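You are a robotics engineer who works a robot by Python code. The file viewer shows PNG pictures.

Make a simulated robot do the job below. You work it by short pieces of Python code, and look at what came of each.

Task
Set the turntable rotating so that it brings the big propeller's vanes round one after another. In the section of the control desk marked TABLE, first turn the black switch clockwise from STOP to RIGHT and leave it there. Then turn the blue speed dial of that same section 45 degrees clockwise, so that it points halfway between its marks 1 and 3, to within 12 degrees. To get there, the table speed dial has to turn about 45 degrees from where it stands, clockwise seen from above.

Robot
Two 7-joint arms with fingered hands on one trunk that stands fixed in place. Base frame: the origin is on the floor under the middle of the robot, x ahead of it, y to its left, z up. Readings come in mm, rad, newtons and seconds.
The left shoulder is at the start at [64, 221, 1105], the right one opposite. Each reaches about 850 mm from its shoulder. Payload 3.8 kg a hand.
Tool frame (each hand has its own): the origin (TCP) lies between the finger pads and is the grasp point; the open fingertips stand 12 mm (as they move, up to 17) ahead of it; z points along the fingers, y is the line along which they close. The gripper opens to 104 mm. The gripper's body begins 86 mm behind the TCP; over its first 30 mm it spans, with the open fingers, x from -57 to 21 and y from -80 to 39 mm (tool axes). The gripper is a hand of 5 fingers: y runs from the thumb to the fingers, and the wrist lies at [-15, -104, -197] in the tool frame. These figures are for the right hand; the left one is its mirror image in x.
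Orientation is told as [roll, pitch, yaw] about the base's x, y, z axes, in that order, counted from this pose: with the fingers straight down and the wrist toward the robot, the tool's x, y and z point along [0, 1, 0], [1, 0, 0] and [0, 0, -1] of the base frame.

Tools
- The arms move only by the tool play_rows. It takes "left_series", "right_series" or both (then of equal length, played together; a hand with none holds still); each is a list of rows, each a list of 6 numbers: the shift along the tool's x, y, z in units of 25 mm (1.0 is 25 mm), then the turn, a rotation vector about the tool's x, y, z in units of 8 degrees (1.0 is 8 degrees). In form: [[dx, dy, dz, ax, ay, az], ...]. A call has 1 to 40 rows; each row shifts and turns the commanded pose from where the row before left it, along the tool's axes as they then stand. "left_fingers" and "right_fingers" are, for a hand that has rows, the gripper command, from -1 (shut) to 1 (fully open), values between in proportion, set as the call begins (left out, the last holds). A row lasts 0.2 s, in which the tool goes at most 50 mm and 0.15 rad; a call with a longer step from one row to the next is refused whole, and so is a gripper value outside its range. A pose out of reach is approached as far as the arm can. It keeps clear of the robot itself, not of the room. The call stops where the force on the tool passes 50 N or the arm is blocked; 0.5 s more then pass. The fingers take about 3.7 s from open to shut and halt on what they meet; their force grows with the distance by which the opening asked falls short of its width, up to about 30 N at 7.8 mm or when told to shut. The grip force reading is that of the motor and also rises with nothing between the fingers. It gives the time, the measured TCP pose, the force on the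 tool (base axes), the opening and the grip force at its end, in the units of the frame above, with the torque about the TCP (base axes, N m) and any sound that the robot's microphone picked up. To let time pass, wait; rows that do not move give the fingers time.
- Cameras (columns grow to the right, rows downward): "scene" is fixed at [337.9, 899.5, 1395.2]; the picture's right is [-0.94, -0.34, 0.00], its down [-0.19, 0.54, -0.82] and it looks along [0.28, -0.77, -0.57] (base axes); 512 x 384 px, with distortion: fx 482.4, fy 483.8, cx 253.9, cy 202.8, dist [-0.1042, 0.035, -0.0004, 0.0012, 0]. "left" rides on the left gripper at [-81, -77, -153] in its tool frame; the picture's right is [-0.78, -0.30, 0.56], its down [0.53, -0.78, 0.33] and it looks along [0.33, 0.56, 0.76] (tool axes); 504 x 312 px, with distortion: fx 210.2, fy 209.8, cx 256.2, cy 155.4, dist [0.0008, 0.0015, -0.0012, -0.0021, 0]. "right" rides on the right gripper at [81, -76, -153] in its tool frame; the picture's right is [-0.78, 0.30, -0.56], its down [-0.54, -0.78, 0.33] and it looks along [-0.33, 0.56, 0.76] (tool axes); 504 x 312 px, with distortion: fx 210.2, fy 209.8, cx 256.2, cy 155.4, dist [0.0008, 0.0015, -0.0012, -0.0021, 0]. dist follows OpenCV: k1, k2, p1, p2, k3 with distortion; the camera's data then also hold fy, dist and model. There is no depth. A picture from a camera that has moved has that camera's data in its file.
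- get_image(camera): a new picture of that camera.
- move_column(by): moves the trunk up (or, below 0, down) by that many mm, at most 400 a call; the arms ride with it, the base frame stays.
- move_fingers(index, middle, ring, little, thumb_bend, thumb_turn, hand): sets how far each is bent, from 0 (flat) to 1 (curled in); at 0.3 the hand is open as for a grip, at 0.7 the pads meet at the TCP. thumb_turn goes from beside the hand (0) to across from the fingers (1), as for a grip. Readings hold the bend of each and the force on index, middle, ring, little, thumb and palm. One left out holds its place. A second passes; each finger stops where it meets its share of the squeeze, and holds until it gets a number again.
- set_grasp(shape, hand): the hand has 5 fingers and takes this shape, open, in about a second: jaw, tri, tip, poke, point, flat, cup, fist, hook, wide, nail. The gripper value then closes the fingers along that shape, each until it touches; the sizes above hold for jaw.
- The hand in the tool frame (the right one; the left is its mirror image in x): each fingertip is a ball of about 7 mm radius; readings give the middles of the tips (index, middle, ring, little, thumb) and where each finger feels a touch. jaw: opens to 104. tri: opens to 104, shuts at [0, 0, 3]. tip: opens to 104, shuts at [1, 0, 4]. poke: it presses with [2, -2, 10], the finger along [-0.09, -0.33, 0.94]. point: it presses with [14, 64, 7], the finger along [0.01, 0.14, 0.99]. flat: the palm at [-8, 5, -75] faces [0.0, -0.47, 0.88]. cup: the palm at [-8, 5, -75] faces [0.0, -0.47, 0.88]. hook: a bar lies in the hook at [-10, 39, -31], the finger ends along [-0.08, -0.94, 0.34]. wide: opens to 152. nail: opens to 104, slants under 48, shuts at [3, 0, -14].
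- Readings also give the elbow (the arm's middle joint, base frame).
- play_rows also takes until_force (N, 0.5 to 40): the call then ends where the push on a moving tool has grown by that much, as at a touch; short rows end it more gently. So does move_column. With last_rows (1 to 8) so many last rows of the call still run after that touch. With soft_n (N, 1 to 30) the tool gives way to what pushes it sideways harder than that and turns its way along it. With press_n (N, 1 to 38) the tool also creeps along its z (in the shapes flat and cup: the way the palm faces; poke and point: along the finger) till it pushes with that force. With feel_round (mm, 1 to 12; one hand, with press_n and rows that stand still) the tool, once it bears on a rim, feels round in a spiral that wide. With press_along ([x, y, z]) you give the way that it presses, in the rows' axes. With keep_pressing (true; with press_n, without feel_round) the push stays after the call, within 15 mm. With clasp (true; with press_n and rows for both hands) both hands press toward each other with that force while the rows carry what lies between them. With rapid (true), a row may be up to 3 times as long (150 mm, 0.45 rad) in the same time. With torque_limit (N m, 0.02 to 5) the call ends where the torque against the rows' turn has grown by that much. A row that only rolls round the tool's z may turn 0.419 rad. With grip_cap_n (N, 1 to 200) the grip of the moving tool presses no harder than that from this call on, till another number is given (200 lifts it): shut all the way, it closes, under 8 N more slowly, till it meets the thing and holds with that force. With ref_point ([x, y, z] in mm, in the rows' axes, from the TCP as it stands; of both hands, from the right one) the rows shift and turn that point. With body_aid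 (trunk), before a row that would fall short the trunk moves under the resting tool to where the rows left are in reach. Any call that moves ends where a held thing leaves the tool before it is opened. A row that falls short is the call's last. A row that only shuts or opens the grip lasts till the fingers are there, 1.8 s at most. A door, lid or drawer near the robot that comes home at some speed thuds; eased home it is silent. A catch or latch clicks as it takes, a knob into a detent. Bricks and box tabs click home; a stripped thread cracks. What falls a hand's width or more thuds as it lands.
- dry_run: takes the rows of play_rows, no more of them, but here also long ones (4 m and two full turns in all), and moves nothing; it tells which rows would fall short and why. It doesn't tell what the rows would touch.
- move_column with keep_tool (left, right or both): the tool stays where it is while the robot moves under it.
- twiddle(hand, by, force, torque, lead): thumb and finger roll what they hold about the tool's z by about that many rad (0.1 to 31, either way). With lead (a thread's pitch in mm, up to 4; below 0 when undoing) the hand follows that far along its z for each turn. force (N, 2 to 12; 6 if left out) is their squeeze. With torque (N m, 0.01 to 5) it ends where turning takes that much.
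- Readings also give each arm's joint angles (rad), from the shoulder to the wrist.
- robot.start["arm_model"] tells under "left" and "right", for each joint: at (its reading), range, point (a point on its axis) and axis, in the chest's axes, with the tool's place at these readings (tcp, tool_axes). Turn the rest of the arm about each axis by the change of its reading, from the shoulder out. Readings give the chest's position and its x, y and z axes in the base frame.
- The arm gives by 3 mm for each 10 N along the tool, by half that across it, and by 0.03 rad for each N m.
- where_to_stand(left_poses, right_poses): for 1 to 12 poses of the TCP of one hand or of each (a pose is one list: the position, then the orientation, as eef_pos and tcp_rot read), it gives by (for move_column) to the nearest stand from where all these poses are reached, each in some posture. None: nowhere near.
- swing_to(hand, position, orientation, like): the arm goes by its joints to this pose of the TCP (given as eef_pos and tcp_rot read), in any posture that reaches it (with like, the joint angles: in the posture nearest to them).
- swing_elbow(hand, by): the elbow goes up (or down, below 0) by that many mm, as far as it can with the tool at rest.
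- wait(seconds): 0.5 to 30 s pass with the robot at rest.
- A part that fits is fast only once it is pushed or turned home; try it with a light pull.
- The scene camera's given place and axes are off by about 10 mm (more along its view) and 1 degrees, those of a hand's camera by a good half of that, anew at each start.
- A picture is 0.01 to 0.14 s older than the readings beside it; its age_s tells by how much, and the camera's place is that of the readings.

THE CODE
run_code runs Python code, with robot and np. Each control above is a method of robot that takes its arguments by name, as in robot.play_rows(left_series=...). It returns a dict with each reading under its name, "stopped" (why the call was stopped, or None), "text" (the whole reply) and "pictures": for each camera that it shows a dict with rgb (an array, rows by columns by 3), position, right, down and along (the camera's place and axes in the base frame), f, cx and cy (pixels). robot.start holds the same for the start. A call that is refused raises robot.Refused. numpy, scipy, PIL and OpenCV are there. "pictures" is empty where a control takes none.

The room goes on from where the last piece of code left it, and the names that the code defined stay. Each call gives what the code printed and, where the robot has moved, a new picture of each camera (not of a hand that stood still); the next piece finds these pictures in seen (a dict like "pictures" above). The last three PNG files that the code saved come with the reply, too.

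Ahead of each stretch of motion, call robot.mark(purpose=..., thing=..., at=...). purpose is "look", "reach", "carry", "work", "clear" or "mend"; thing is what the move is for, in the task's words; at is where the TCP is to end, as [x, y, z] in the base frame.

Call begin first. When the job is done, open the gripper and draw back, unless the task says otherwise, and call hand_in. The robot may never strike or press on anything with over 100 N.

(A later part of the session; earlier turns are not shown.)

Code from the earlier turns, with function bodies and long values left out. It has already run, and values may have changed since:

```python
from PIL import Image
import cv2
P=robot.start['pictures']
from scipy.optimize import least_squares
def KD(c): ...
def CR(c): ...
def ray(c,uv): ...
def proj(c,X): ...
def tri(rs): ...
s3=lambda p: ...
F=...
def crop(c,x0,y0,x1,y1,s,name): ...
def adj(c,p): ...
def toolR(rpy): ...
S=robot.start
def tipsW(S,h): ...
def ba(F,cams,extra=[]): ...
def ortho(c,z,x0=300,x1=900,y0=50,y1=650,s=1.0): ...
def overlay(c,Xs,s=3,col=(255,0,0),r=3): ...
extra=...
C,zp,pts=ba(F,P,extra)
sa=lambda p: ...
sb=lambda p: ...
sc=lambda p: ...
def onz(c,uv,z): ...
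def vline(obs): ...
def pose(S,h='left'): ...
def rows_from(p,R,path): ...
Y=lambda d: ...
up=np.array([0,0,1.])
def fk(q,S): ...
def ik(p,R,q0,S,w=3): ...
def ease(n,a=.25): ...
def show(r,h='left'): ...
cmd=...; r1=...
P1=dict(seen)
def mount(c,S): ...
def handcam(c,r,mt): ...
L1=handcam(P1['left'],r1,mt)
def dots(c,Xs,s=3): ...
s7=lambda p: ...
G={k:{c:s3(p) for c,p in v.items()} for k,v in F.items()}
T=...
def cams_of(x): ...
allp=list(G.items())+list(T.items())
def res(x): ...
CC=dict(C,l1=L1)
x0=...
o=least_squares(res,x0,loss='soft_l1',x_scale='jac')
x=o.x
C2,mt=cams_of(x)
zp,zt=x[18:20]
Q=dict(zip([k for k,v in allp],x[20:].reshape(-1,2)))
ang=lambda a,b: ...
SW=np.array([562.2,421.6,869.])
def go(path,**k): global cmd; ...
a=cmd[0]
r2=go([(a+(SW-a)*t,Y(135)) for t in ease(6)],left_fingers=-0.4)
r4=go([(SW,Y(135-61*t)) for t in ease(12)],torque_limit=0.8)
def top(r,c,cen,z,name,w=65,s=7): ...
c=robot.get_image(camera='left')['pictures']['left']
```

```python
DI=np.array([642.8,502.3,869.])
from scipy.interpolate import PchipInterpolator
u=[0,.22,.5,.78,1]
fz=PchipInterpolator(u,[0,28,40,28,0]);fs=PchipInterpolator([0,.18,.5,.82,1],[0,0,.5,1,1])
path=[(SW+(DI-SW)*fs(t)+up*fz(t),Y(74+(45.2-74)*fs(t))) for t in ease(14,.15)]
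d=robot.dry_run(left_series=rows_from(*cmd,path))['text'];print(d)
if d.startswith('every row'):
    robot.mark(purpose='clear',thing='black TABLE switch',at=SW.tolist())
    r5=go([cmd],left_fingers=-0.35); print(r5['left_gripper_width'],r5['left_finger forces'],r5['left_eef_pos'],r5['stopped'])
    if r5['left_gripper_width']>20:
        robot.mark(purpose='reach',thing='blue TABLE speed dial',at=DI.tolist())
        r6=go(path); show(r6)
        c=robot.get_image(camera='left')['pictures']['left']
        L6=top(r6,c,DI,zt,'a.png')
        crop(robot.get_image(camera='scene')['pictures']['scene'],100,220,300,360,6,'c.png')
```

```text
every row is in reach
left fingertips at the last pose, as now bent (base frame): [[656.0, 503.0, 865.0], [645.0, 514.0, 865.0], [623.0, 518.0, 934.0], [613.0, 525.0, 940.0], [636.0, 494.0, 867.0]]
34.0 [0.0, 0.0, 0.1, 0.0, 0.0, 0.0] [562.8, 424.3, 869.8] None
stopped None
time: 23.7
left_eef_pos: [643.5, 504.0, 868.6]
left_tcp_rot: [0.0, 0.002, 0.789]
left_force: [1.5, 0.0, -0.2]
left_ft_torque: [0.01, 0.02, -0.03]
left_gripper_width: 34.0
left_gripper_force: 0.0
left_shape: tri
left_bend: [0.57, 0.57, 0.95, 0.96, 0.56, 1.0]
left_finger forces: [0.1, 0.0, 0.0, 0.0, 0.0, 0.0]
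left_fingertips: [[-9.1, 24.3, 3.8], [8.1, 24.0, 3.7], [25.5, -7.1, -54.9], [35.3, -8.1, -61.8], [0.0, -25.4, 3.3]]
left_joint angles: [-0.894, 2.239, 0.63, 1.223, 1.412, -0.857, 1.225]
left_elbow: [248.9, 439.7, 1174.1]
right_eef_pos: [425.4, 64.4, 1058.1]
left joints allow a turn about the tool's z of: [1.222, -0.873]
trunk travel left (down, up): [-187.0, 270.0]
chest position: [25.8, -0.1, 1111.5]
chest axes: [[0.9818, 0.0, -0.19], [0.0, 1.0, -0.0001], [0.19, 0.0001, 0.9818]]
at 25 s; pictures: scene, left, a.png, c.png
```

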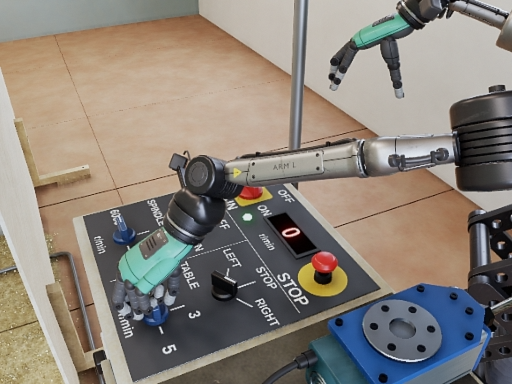

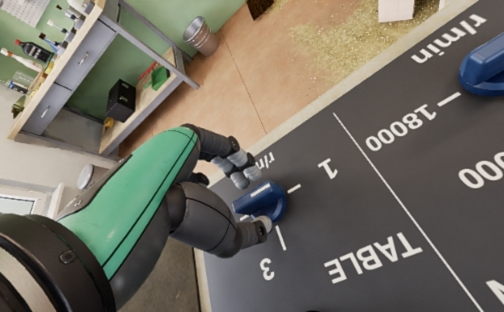

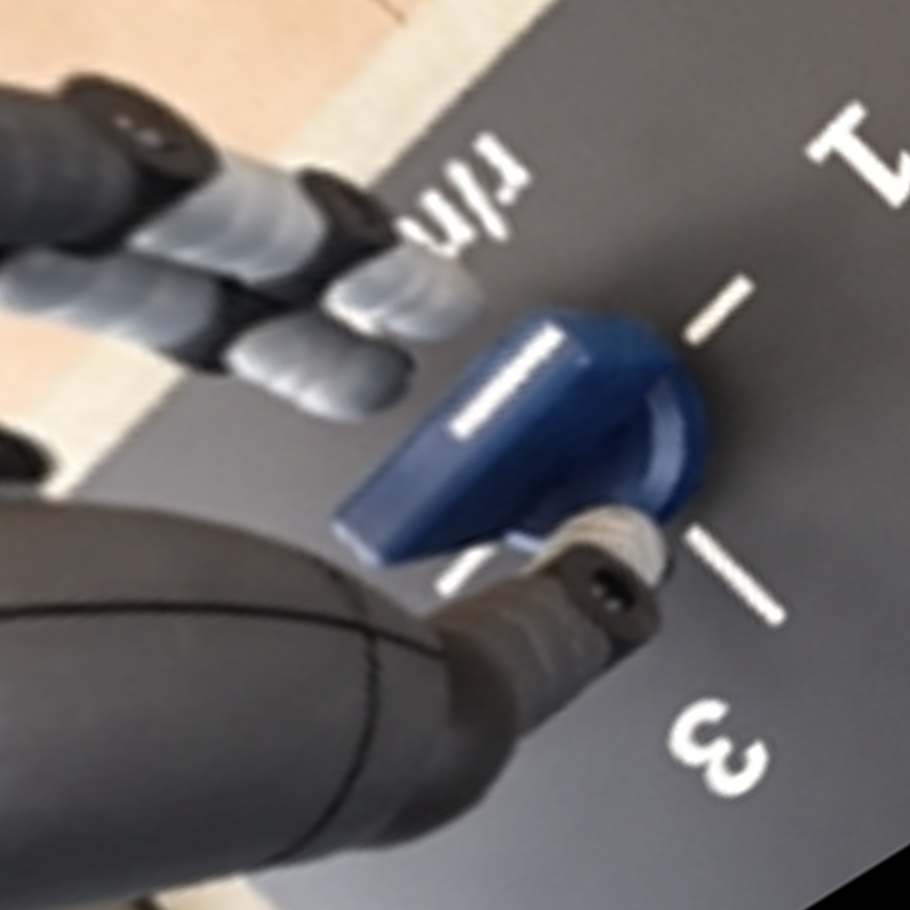

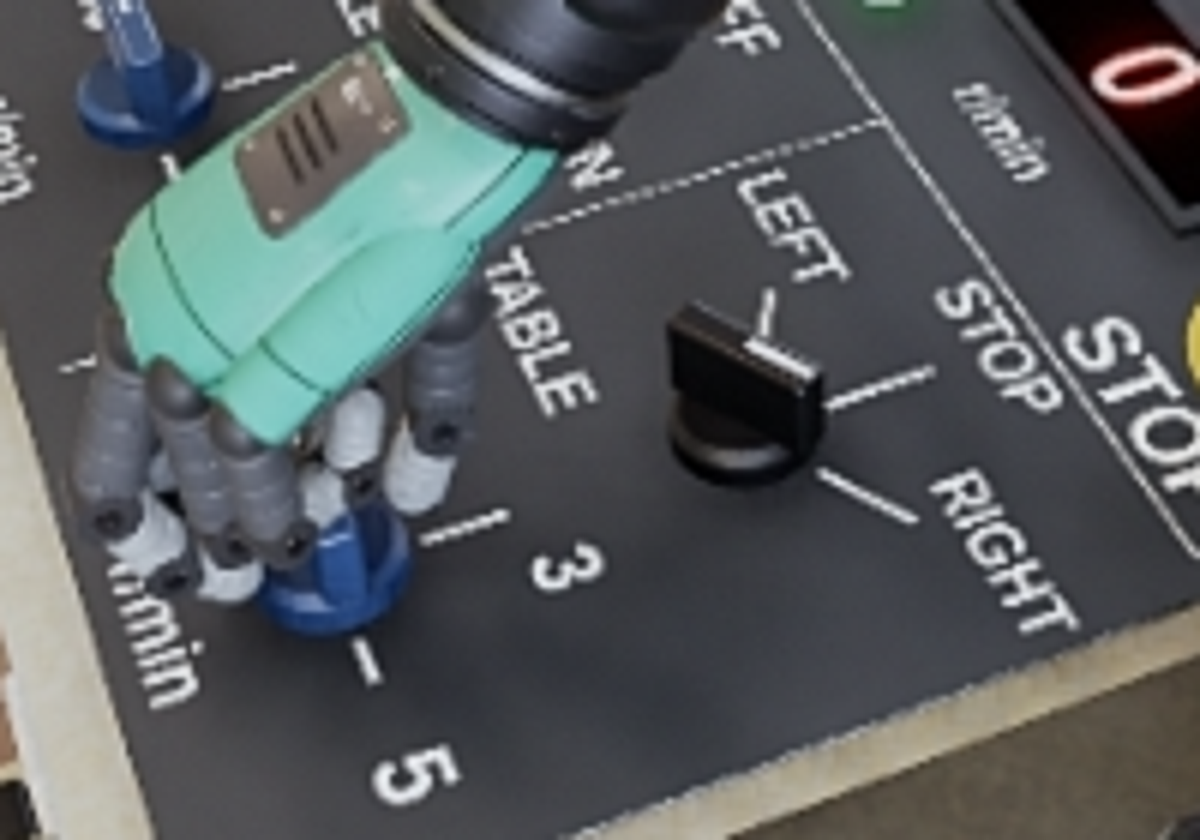

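```python
path=[(DI,Y(45.2-45.5*t)) for t in ease(10)]
d=robot.dry_run(left_series=rows_from(*cmd,path))['text'];print(d)
r7=go([cmd],left_fingers=-1); show(r7)
ff=r7['left_finger forces']
if d.startswith('every row') and min(ff[0],ff[1],ff[4])>4 and np.linalg.norm(r7['left_force'])<10:
    robot.mark(purpose='work',thing='blue TABLE speed dial',at=DI.tolist())
    r8=go(path,torque_limit=0.8); show(r8)
    c=robot.get_image(camera='left')['pictures']['left']
    L8=top(r8,c,DI,zt,'a.png')
```

```text
every row is in reach
left fingertips at the last pose, as now bent (base frame): [[667.0, 494.0, 865.0], [667.0, 512.0, 865.0], [636.0, 528.0, 924.0], [635.0, 539.0, 931.0], [618.0, 503.0, 866.0]]
stopped None
time: 31.2
left_eef_pos: [643.6, 504.4, 868.0]
left_tcp_rot: [0.0, 0.001, 0.789]
left_force: [3.6, 0.7, -0.1]
left_mean force: [0.96, 0.84, 0.29]
left_ft_torque: [0.05, -0.01, -0.07]
left_gripper_width: 4.5
left_gripper_force: 30.2
left_shape: tri
left_bend: [0.68, 0.68, 0.98, 0.99, 0.66, 1.0]
left_finger forces: [13.3, 15.7, 0.0, 0.1, 26.1, 0.1]
left_fingertips: [[-7.0, 9.3, 4.7], [9.3, 8.4, 4.5], [24.1, -6.9, -59.3], [36.2, -6.6, -66.5], [0.0, -11.7, 2.2]]
left_touch: [[-7.4, 4.8, 3.6], [9.7, 4.9, 4.9], -, -, [0.1, -7.2, 2.5]]
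left_joint angles: [-0.892, 2.239, 0.63, 1.225, 1.408, -0.855, 1.229]
left_elbow: [248.9, 439.7, 1174.1]
right_eef_pos: [425.8, 64.3, 1057.8]
left joints allow a turn about the tool's z of: [1.222, -0.873]
trunk travel left (down, up): [-187.0, 270.0]
chest position: [26.3, -0.1, 1111.5]
chest axes: [[0.9817, -0.0003, -0.1905], [0.0003, 1.0, -0.0001], [0.1905, 0.0001, 0.9817]]
stopped None
time: 33.6
left_eef_pos: [643.6, 504.0, 868.2]
left_tcp_rot: [0.003, -0.007, -0.004]
left_force: [3.3, 1.4, 0.3]
left_ft_torque: [0.05, -0.06, 0.01]
left_gripper_width: 3.1
left_gripper_force: 29.9
left_shape: tri
left_bend: [0.67, 0.69, 1.0, 1.0, 0.66, 1.0]
left_finger forces: [15.9, 15.7, 0.0, 0.1, 29.2, 0.0]
left_fingertips: [[-11.0, 8.5, 4.2], [8.1, 8.6, 3.5], [25.0, -5.0, -65.3], [37.3, -5.1, -71.4], [-0.9, -12.9, 2.3]]
left_touch: [[-10.4, 5.2, 4.4], [7.3, 4.9, 3.6], -, -, [-0.8, -6.7, 2.1]]
left_joint angles: [-0.991, 2.091, 0.799, 1.093, 2.039, -0.639, -0.145]
left_elbow: [224.4, 460.8, 1145.8]
right_eef_pos: [425.9, 64.5, 1057.8]
left joints allow a turn about the tool's z of: [0.524, -1.571]
trunk travel left (down, up): [-187.0, 270.0]
chest position: [26.8, -1.2, 1111.3]
chest axes: [[0.9816, -0.0002, -0.1909], [0.0001, 1.0, -0.0002], [0.1909, 0.0002, 0.9816]]
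at 34 s; pictures: scene, left, a.png
```

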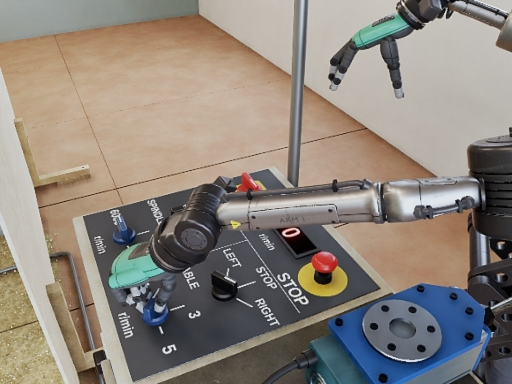

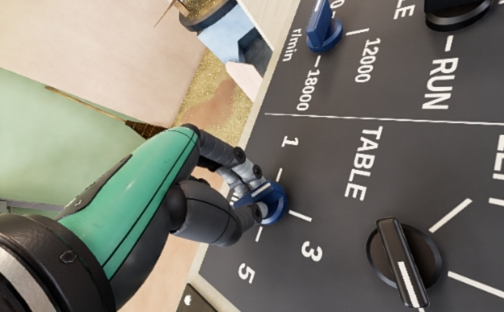

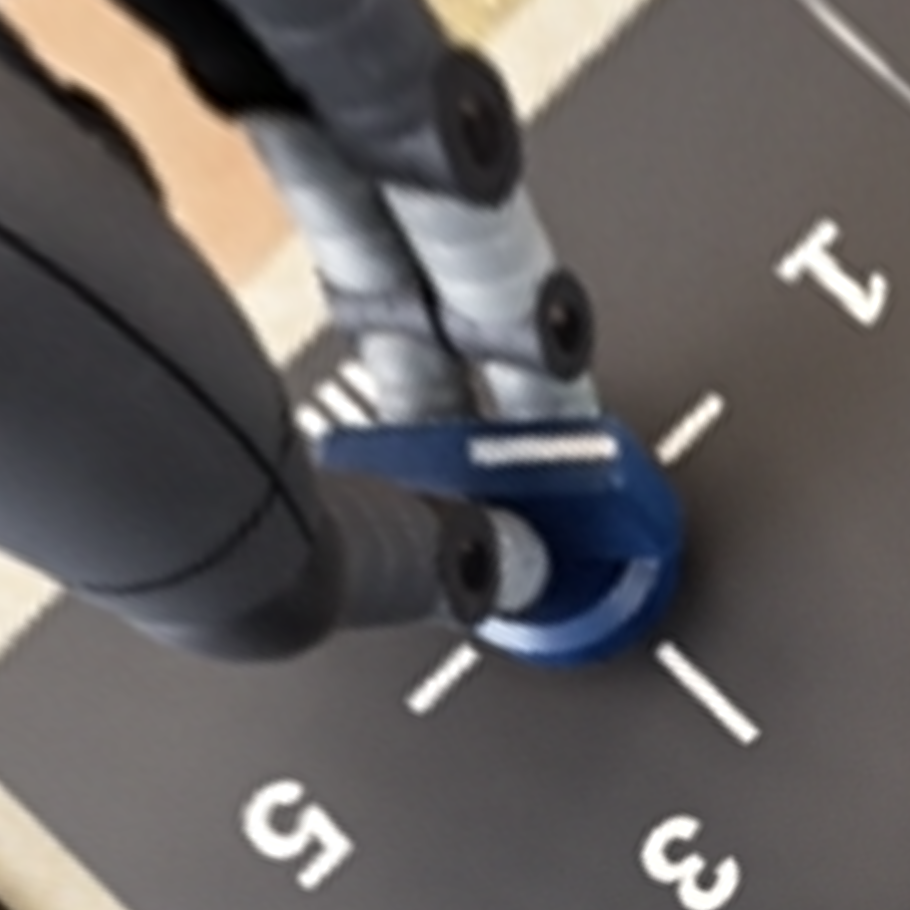

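```python
E=np.array([585,480,1000.])
fs=PchipInterpolator([0,.28,.7,1],[0,0,.5,1])
path=[(DI+(E-DI)*np.array([fs(t),fs(t),t]),cmd[1]) for t in ease(10)]
d=robot.dry_run(left_series=rows_from(*cmd,path))['text'];print(d)
if d.startswith('every row'):
    robot.mark(purpose='clear',thing='blue TABLE speed dial',at=E.tolist())
    r9=go([cmd],left_fingers=-0.4); print(r9['left_gripper_width'],r9['left_finger forces'])
    if r9['left_gripper_width']>20:
        r10=go(path,left_fingers=1); show(r10)
        c=robot.get_image(camera='left')['pictures']['left']
        L10=top(r10,c,(DI+SW)/2,zt,'a.png',w=110,s=4)
        s=dict(C2['scene']);s['rgb']=robot.get_image(camera='scene')['pictures']['scene']['rgb']
        Image.fromarray(np.hstack([ortho(C2['scene'],zt,s=1.3),ortho(s,zt,s=1.3)])).save('b.png')
        crop(c,0,0,504,312,3,'c.png')
```

```text
every row is in reach
left fingertips at the last pose, as now bent (base frame): [[594.0, 471.0, 996.0], [594.0, 490.0, 995.0], [580.0, 506.0, 1065.0], [580.0, 518.0, 1071.0], [573.0, 481.0, 998.0]]
32.5 [0.1, 0.1, 0.0, 0.1, 0.0, 0.0]
stopped None
time: 42.0
left_eef_pos: [586.4, 479.2, 1001.0]
left_tcp_rot: [0.0, -0.002, -0.004]
left_force: [0.6, 0.1, 0.0]
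left_ft_torque: [0.05, 0.0, 0.01]
left_gripper_width: 104.0
left_gripper_force: 0.1
left_shape: tri
left_bend: [0.3, 0.3, 0.95, 0.96, 0.3, 0.97]
left_finger forces: [0.0, 0.1, 0.0, 0.0, 0.1, 0.1]
left_fingertips: [[-8.8, 58.1, 2.9], [8.3, 58.9, 4.7], [25.3, -7.3, -55.1], [36.1, -7.6, -62.3], [-0.3, -60.8, 1.7]]
left_joint angles: [-0.494, 1.892, 0.723, 1.436, 1.759, -0.969, 0.091]
left_elbow: [150.6, 490.3, 1177.1]
right_eef_pos: [425.5, 64.4, 1057.9]
left joints allow a turn about the tool's z of: [1.047, -2.269]
trunk travel left (down, up): [-187.0, 270.0]
chest position: [26.3, -1.3, 1111.4]
chest axes: [[0.9817, 0.0, -0.1905], [0.0, 1.0, -0.0001], [0.1905, 0.0001, 0.9817]]
at 43 s; pictures: scene, left, a.png, b.png, c.png
```

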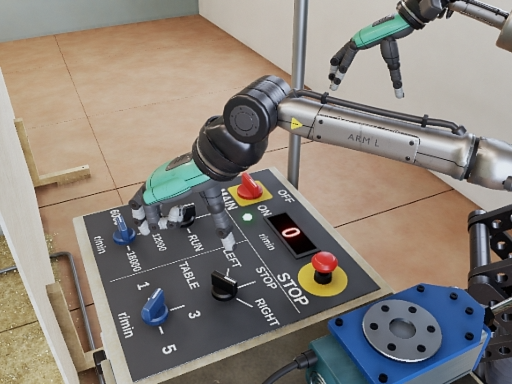

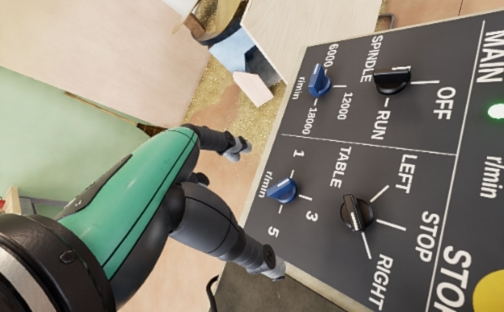

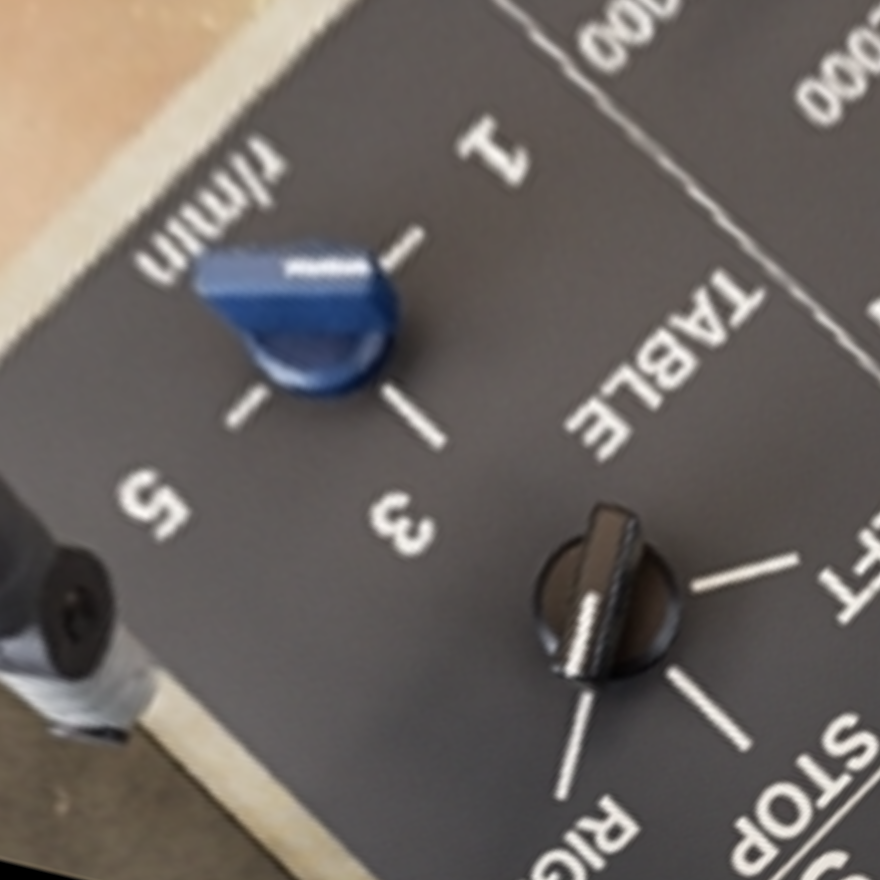

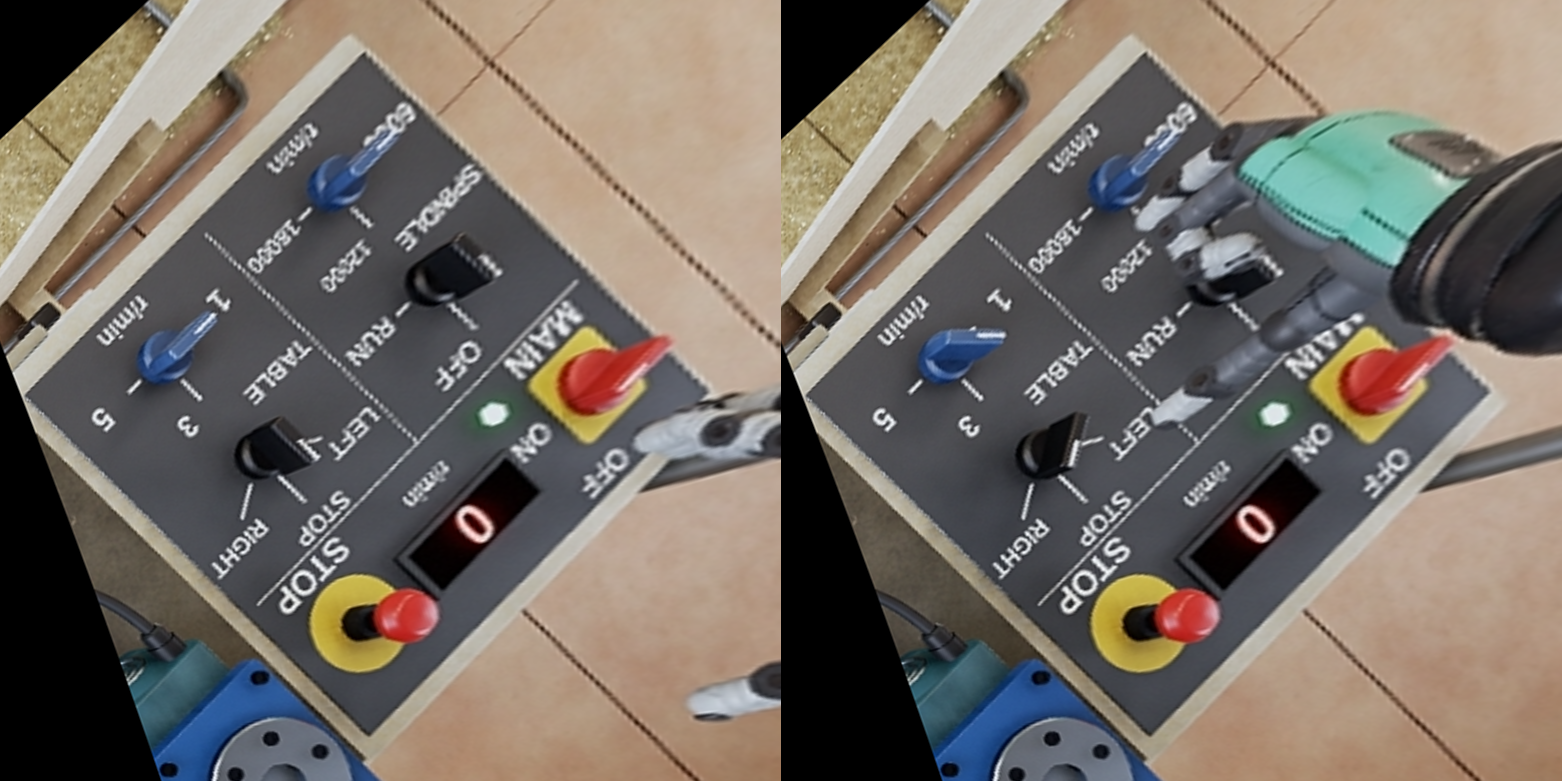

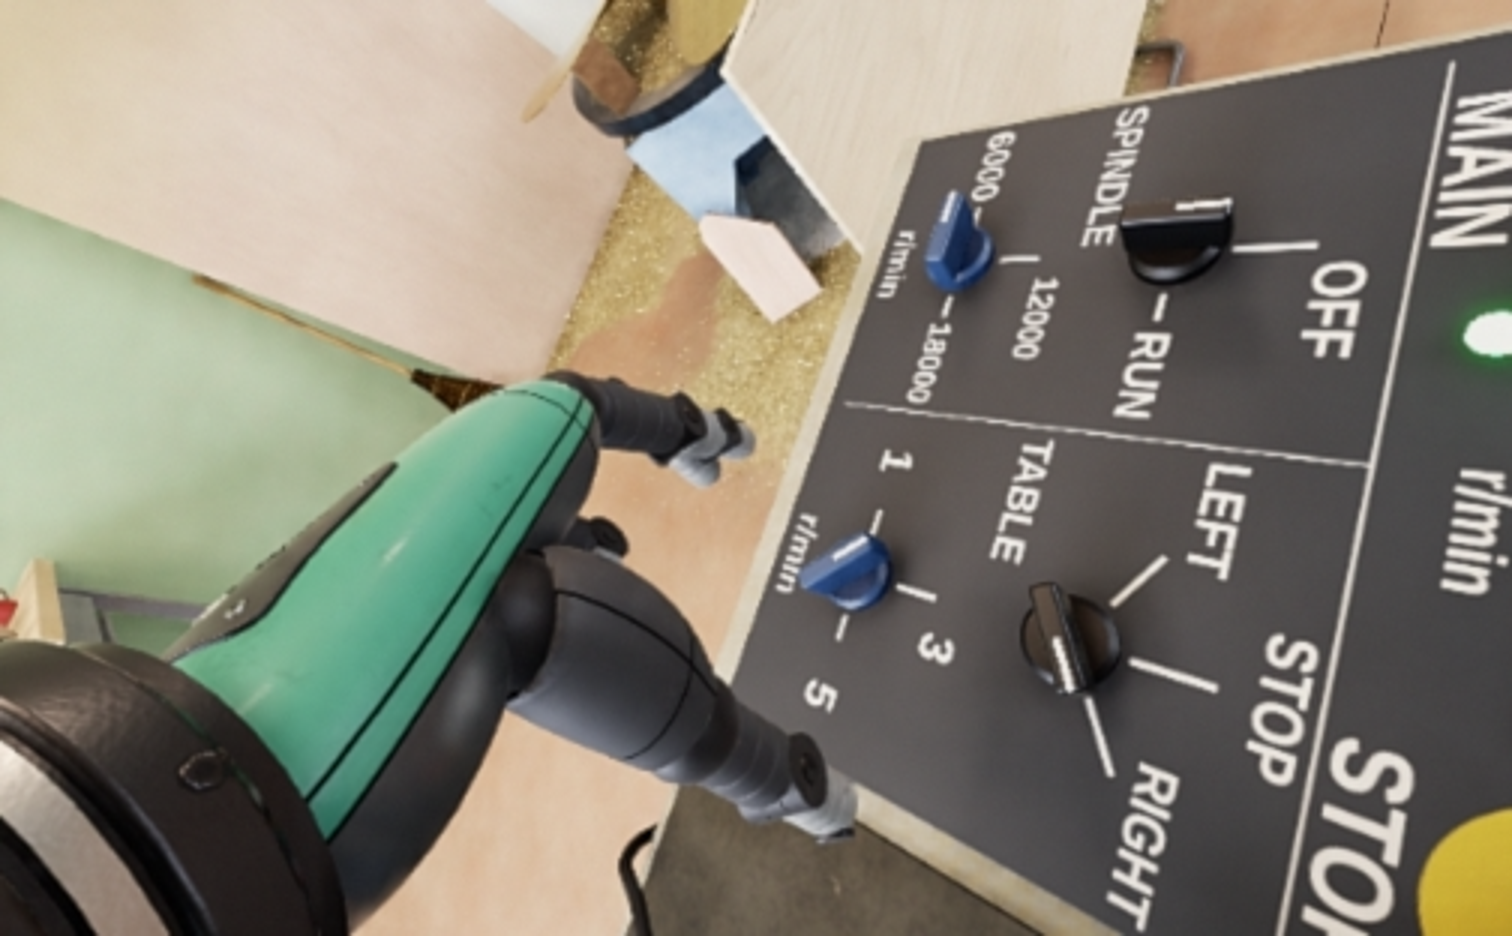

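```python
ims=[c['rgb']]
for i in range(2):
    robot.wait(seconds=2); ims.append(robot.get_image(camera='left')['pictures']['left']['rgb'])
Image.fromarray(np.hstack([cv2.resize(i[0:110,150:280],None,fx=4,fy=4,interpolation=cv2.INTER_CUBIC) for i in ims])).save('a.png')
```

```text
at 52 s; pictures: scene, a.png
```

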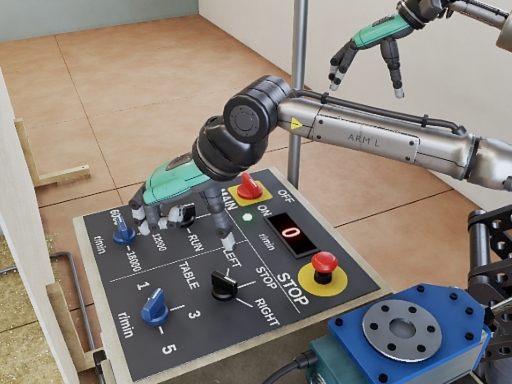

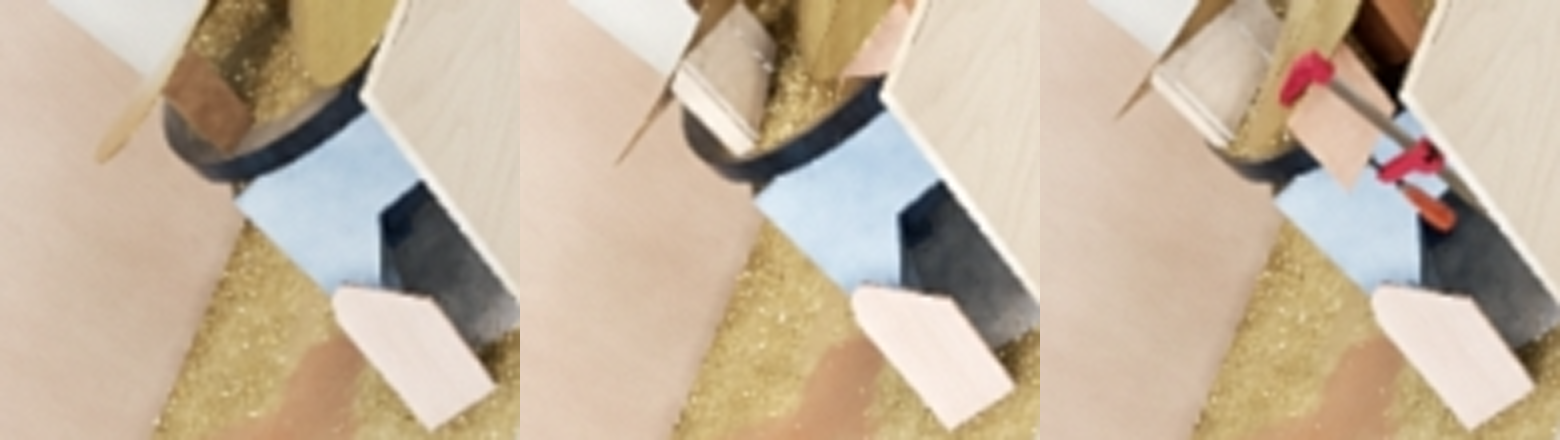

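Request:
hand_in()

```text
Handed in.
```

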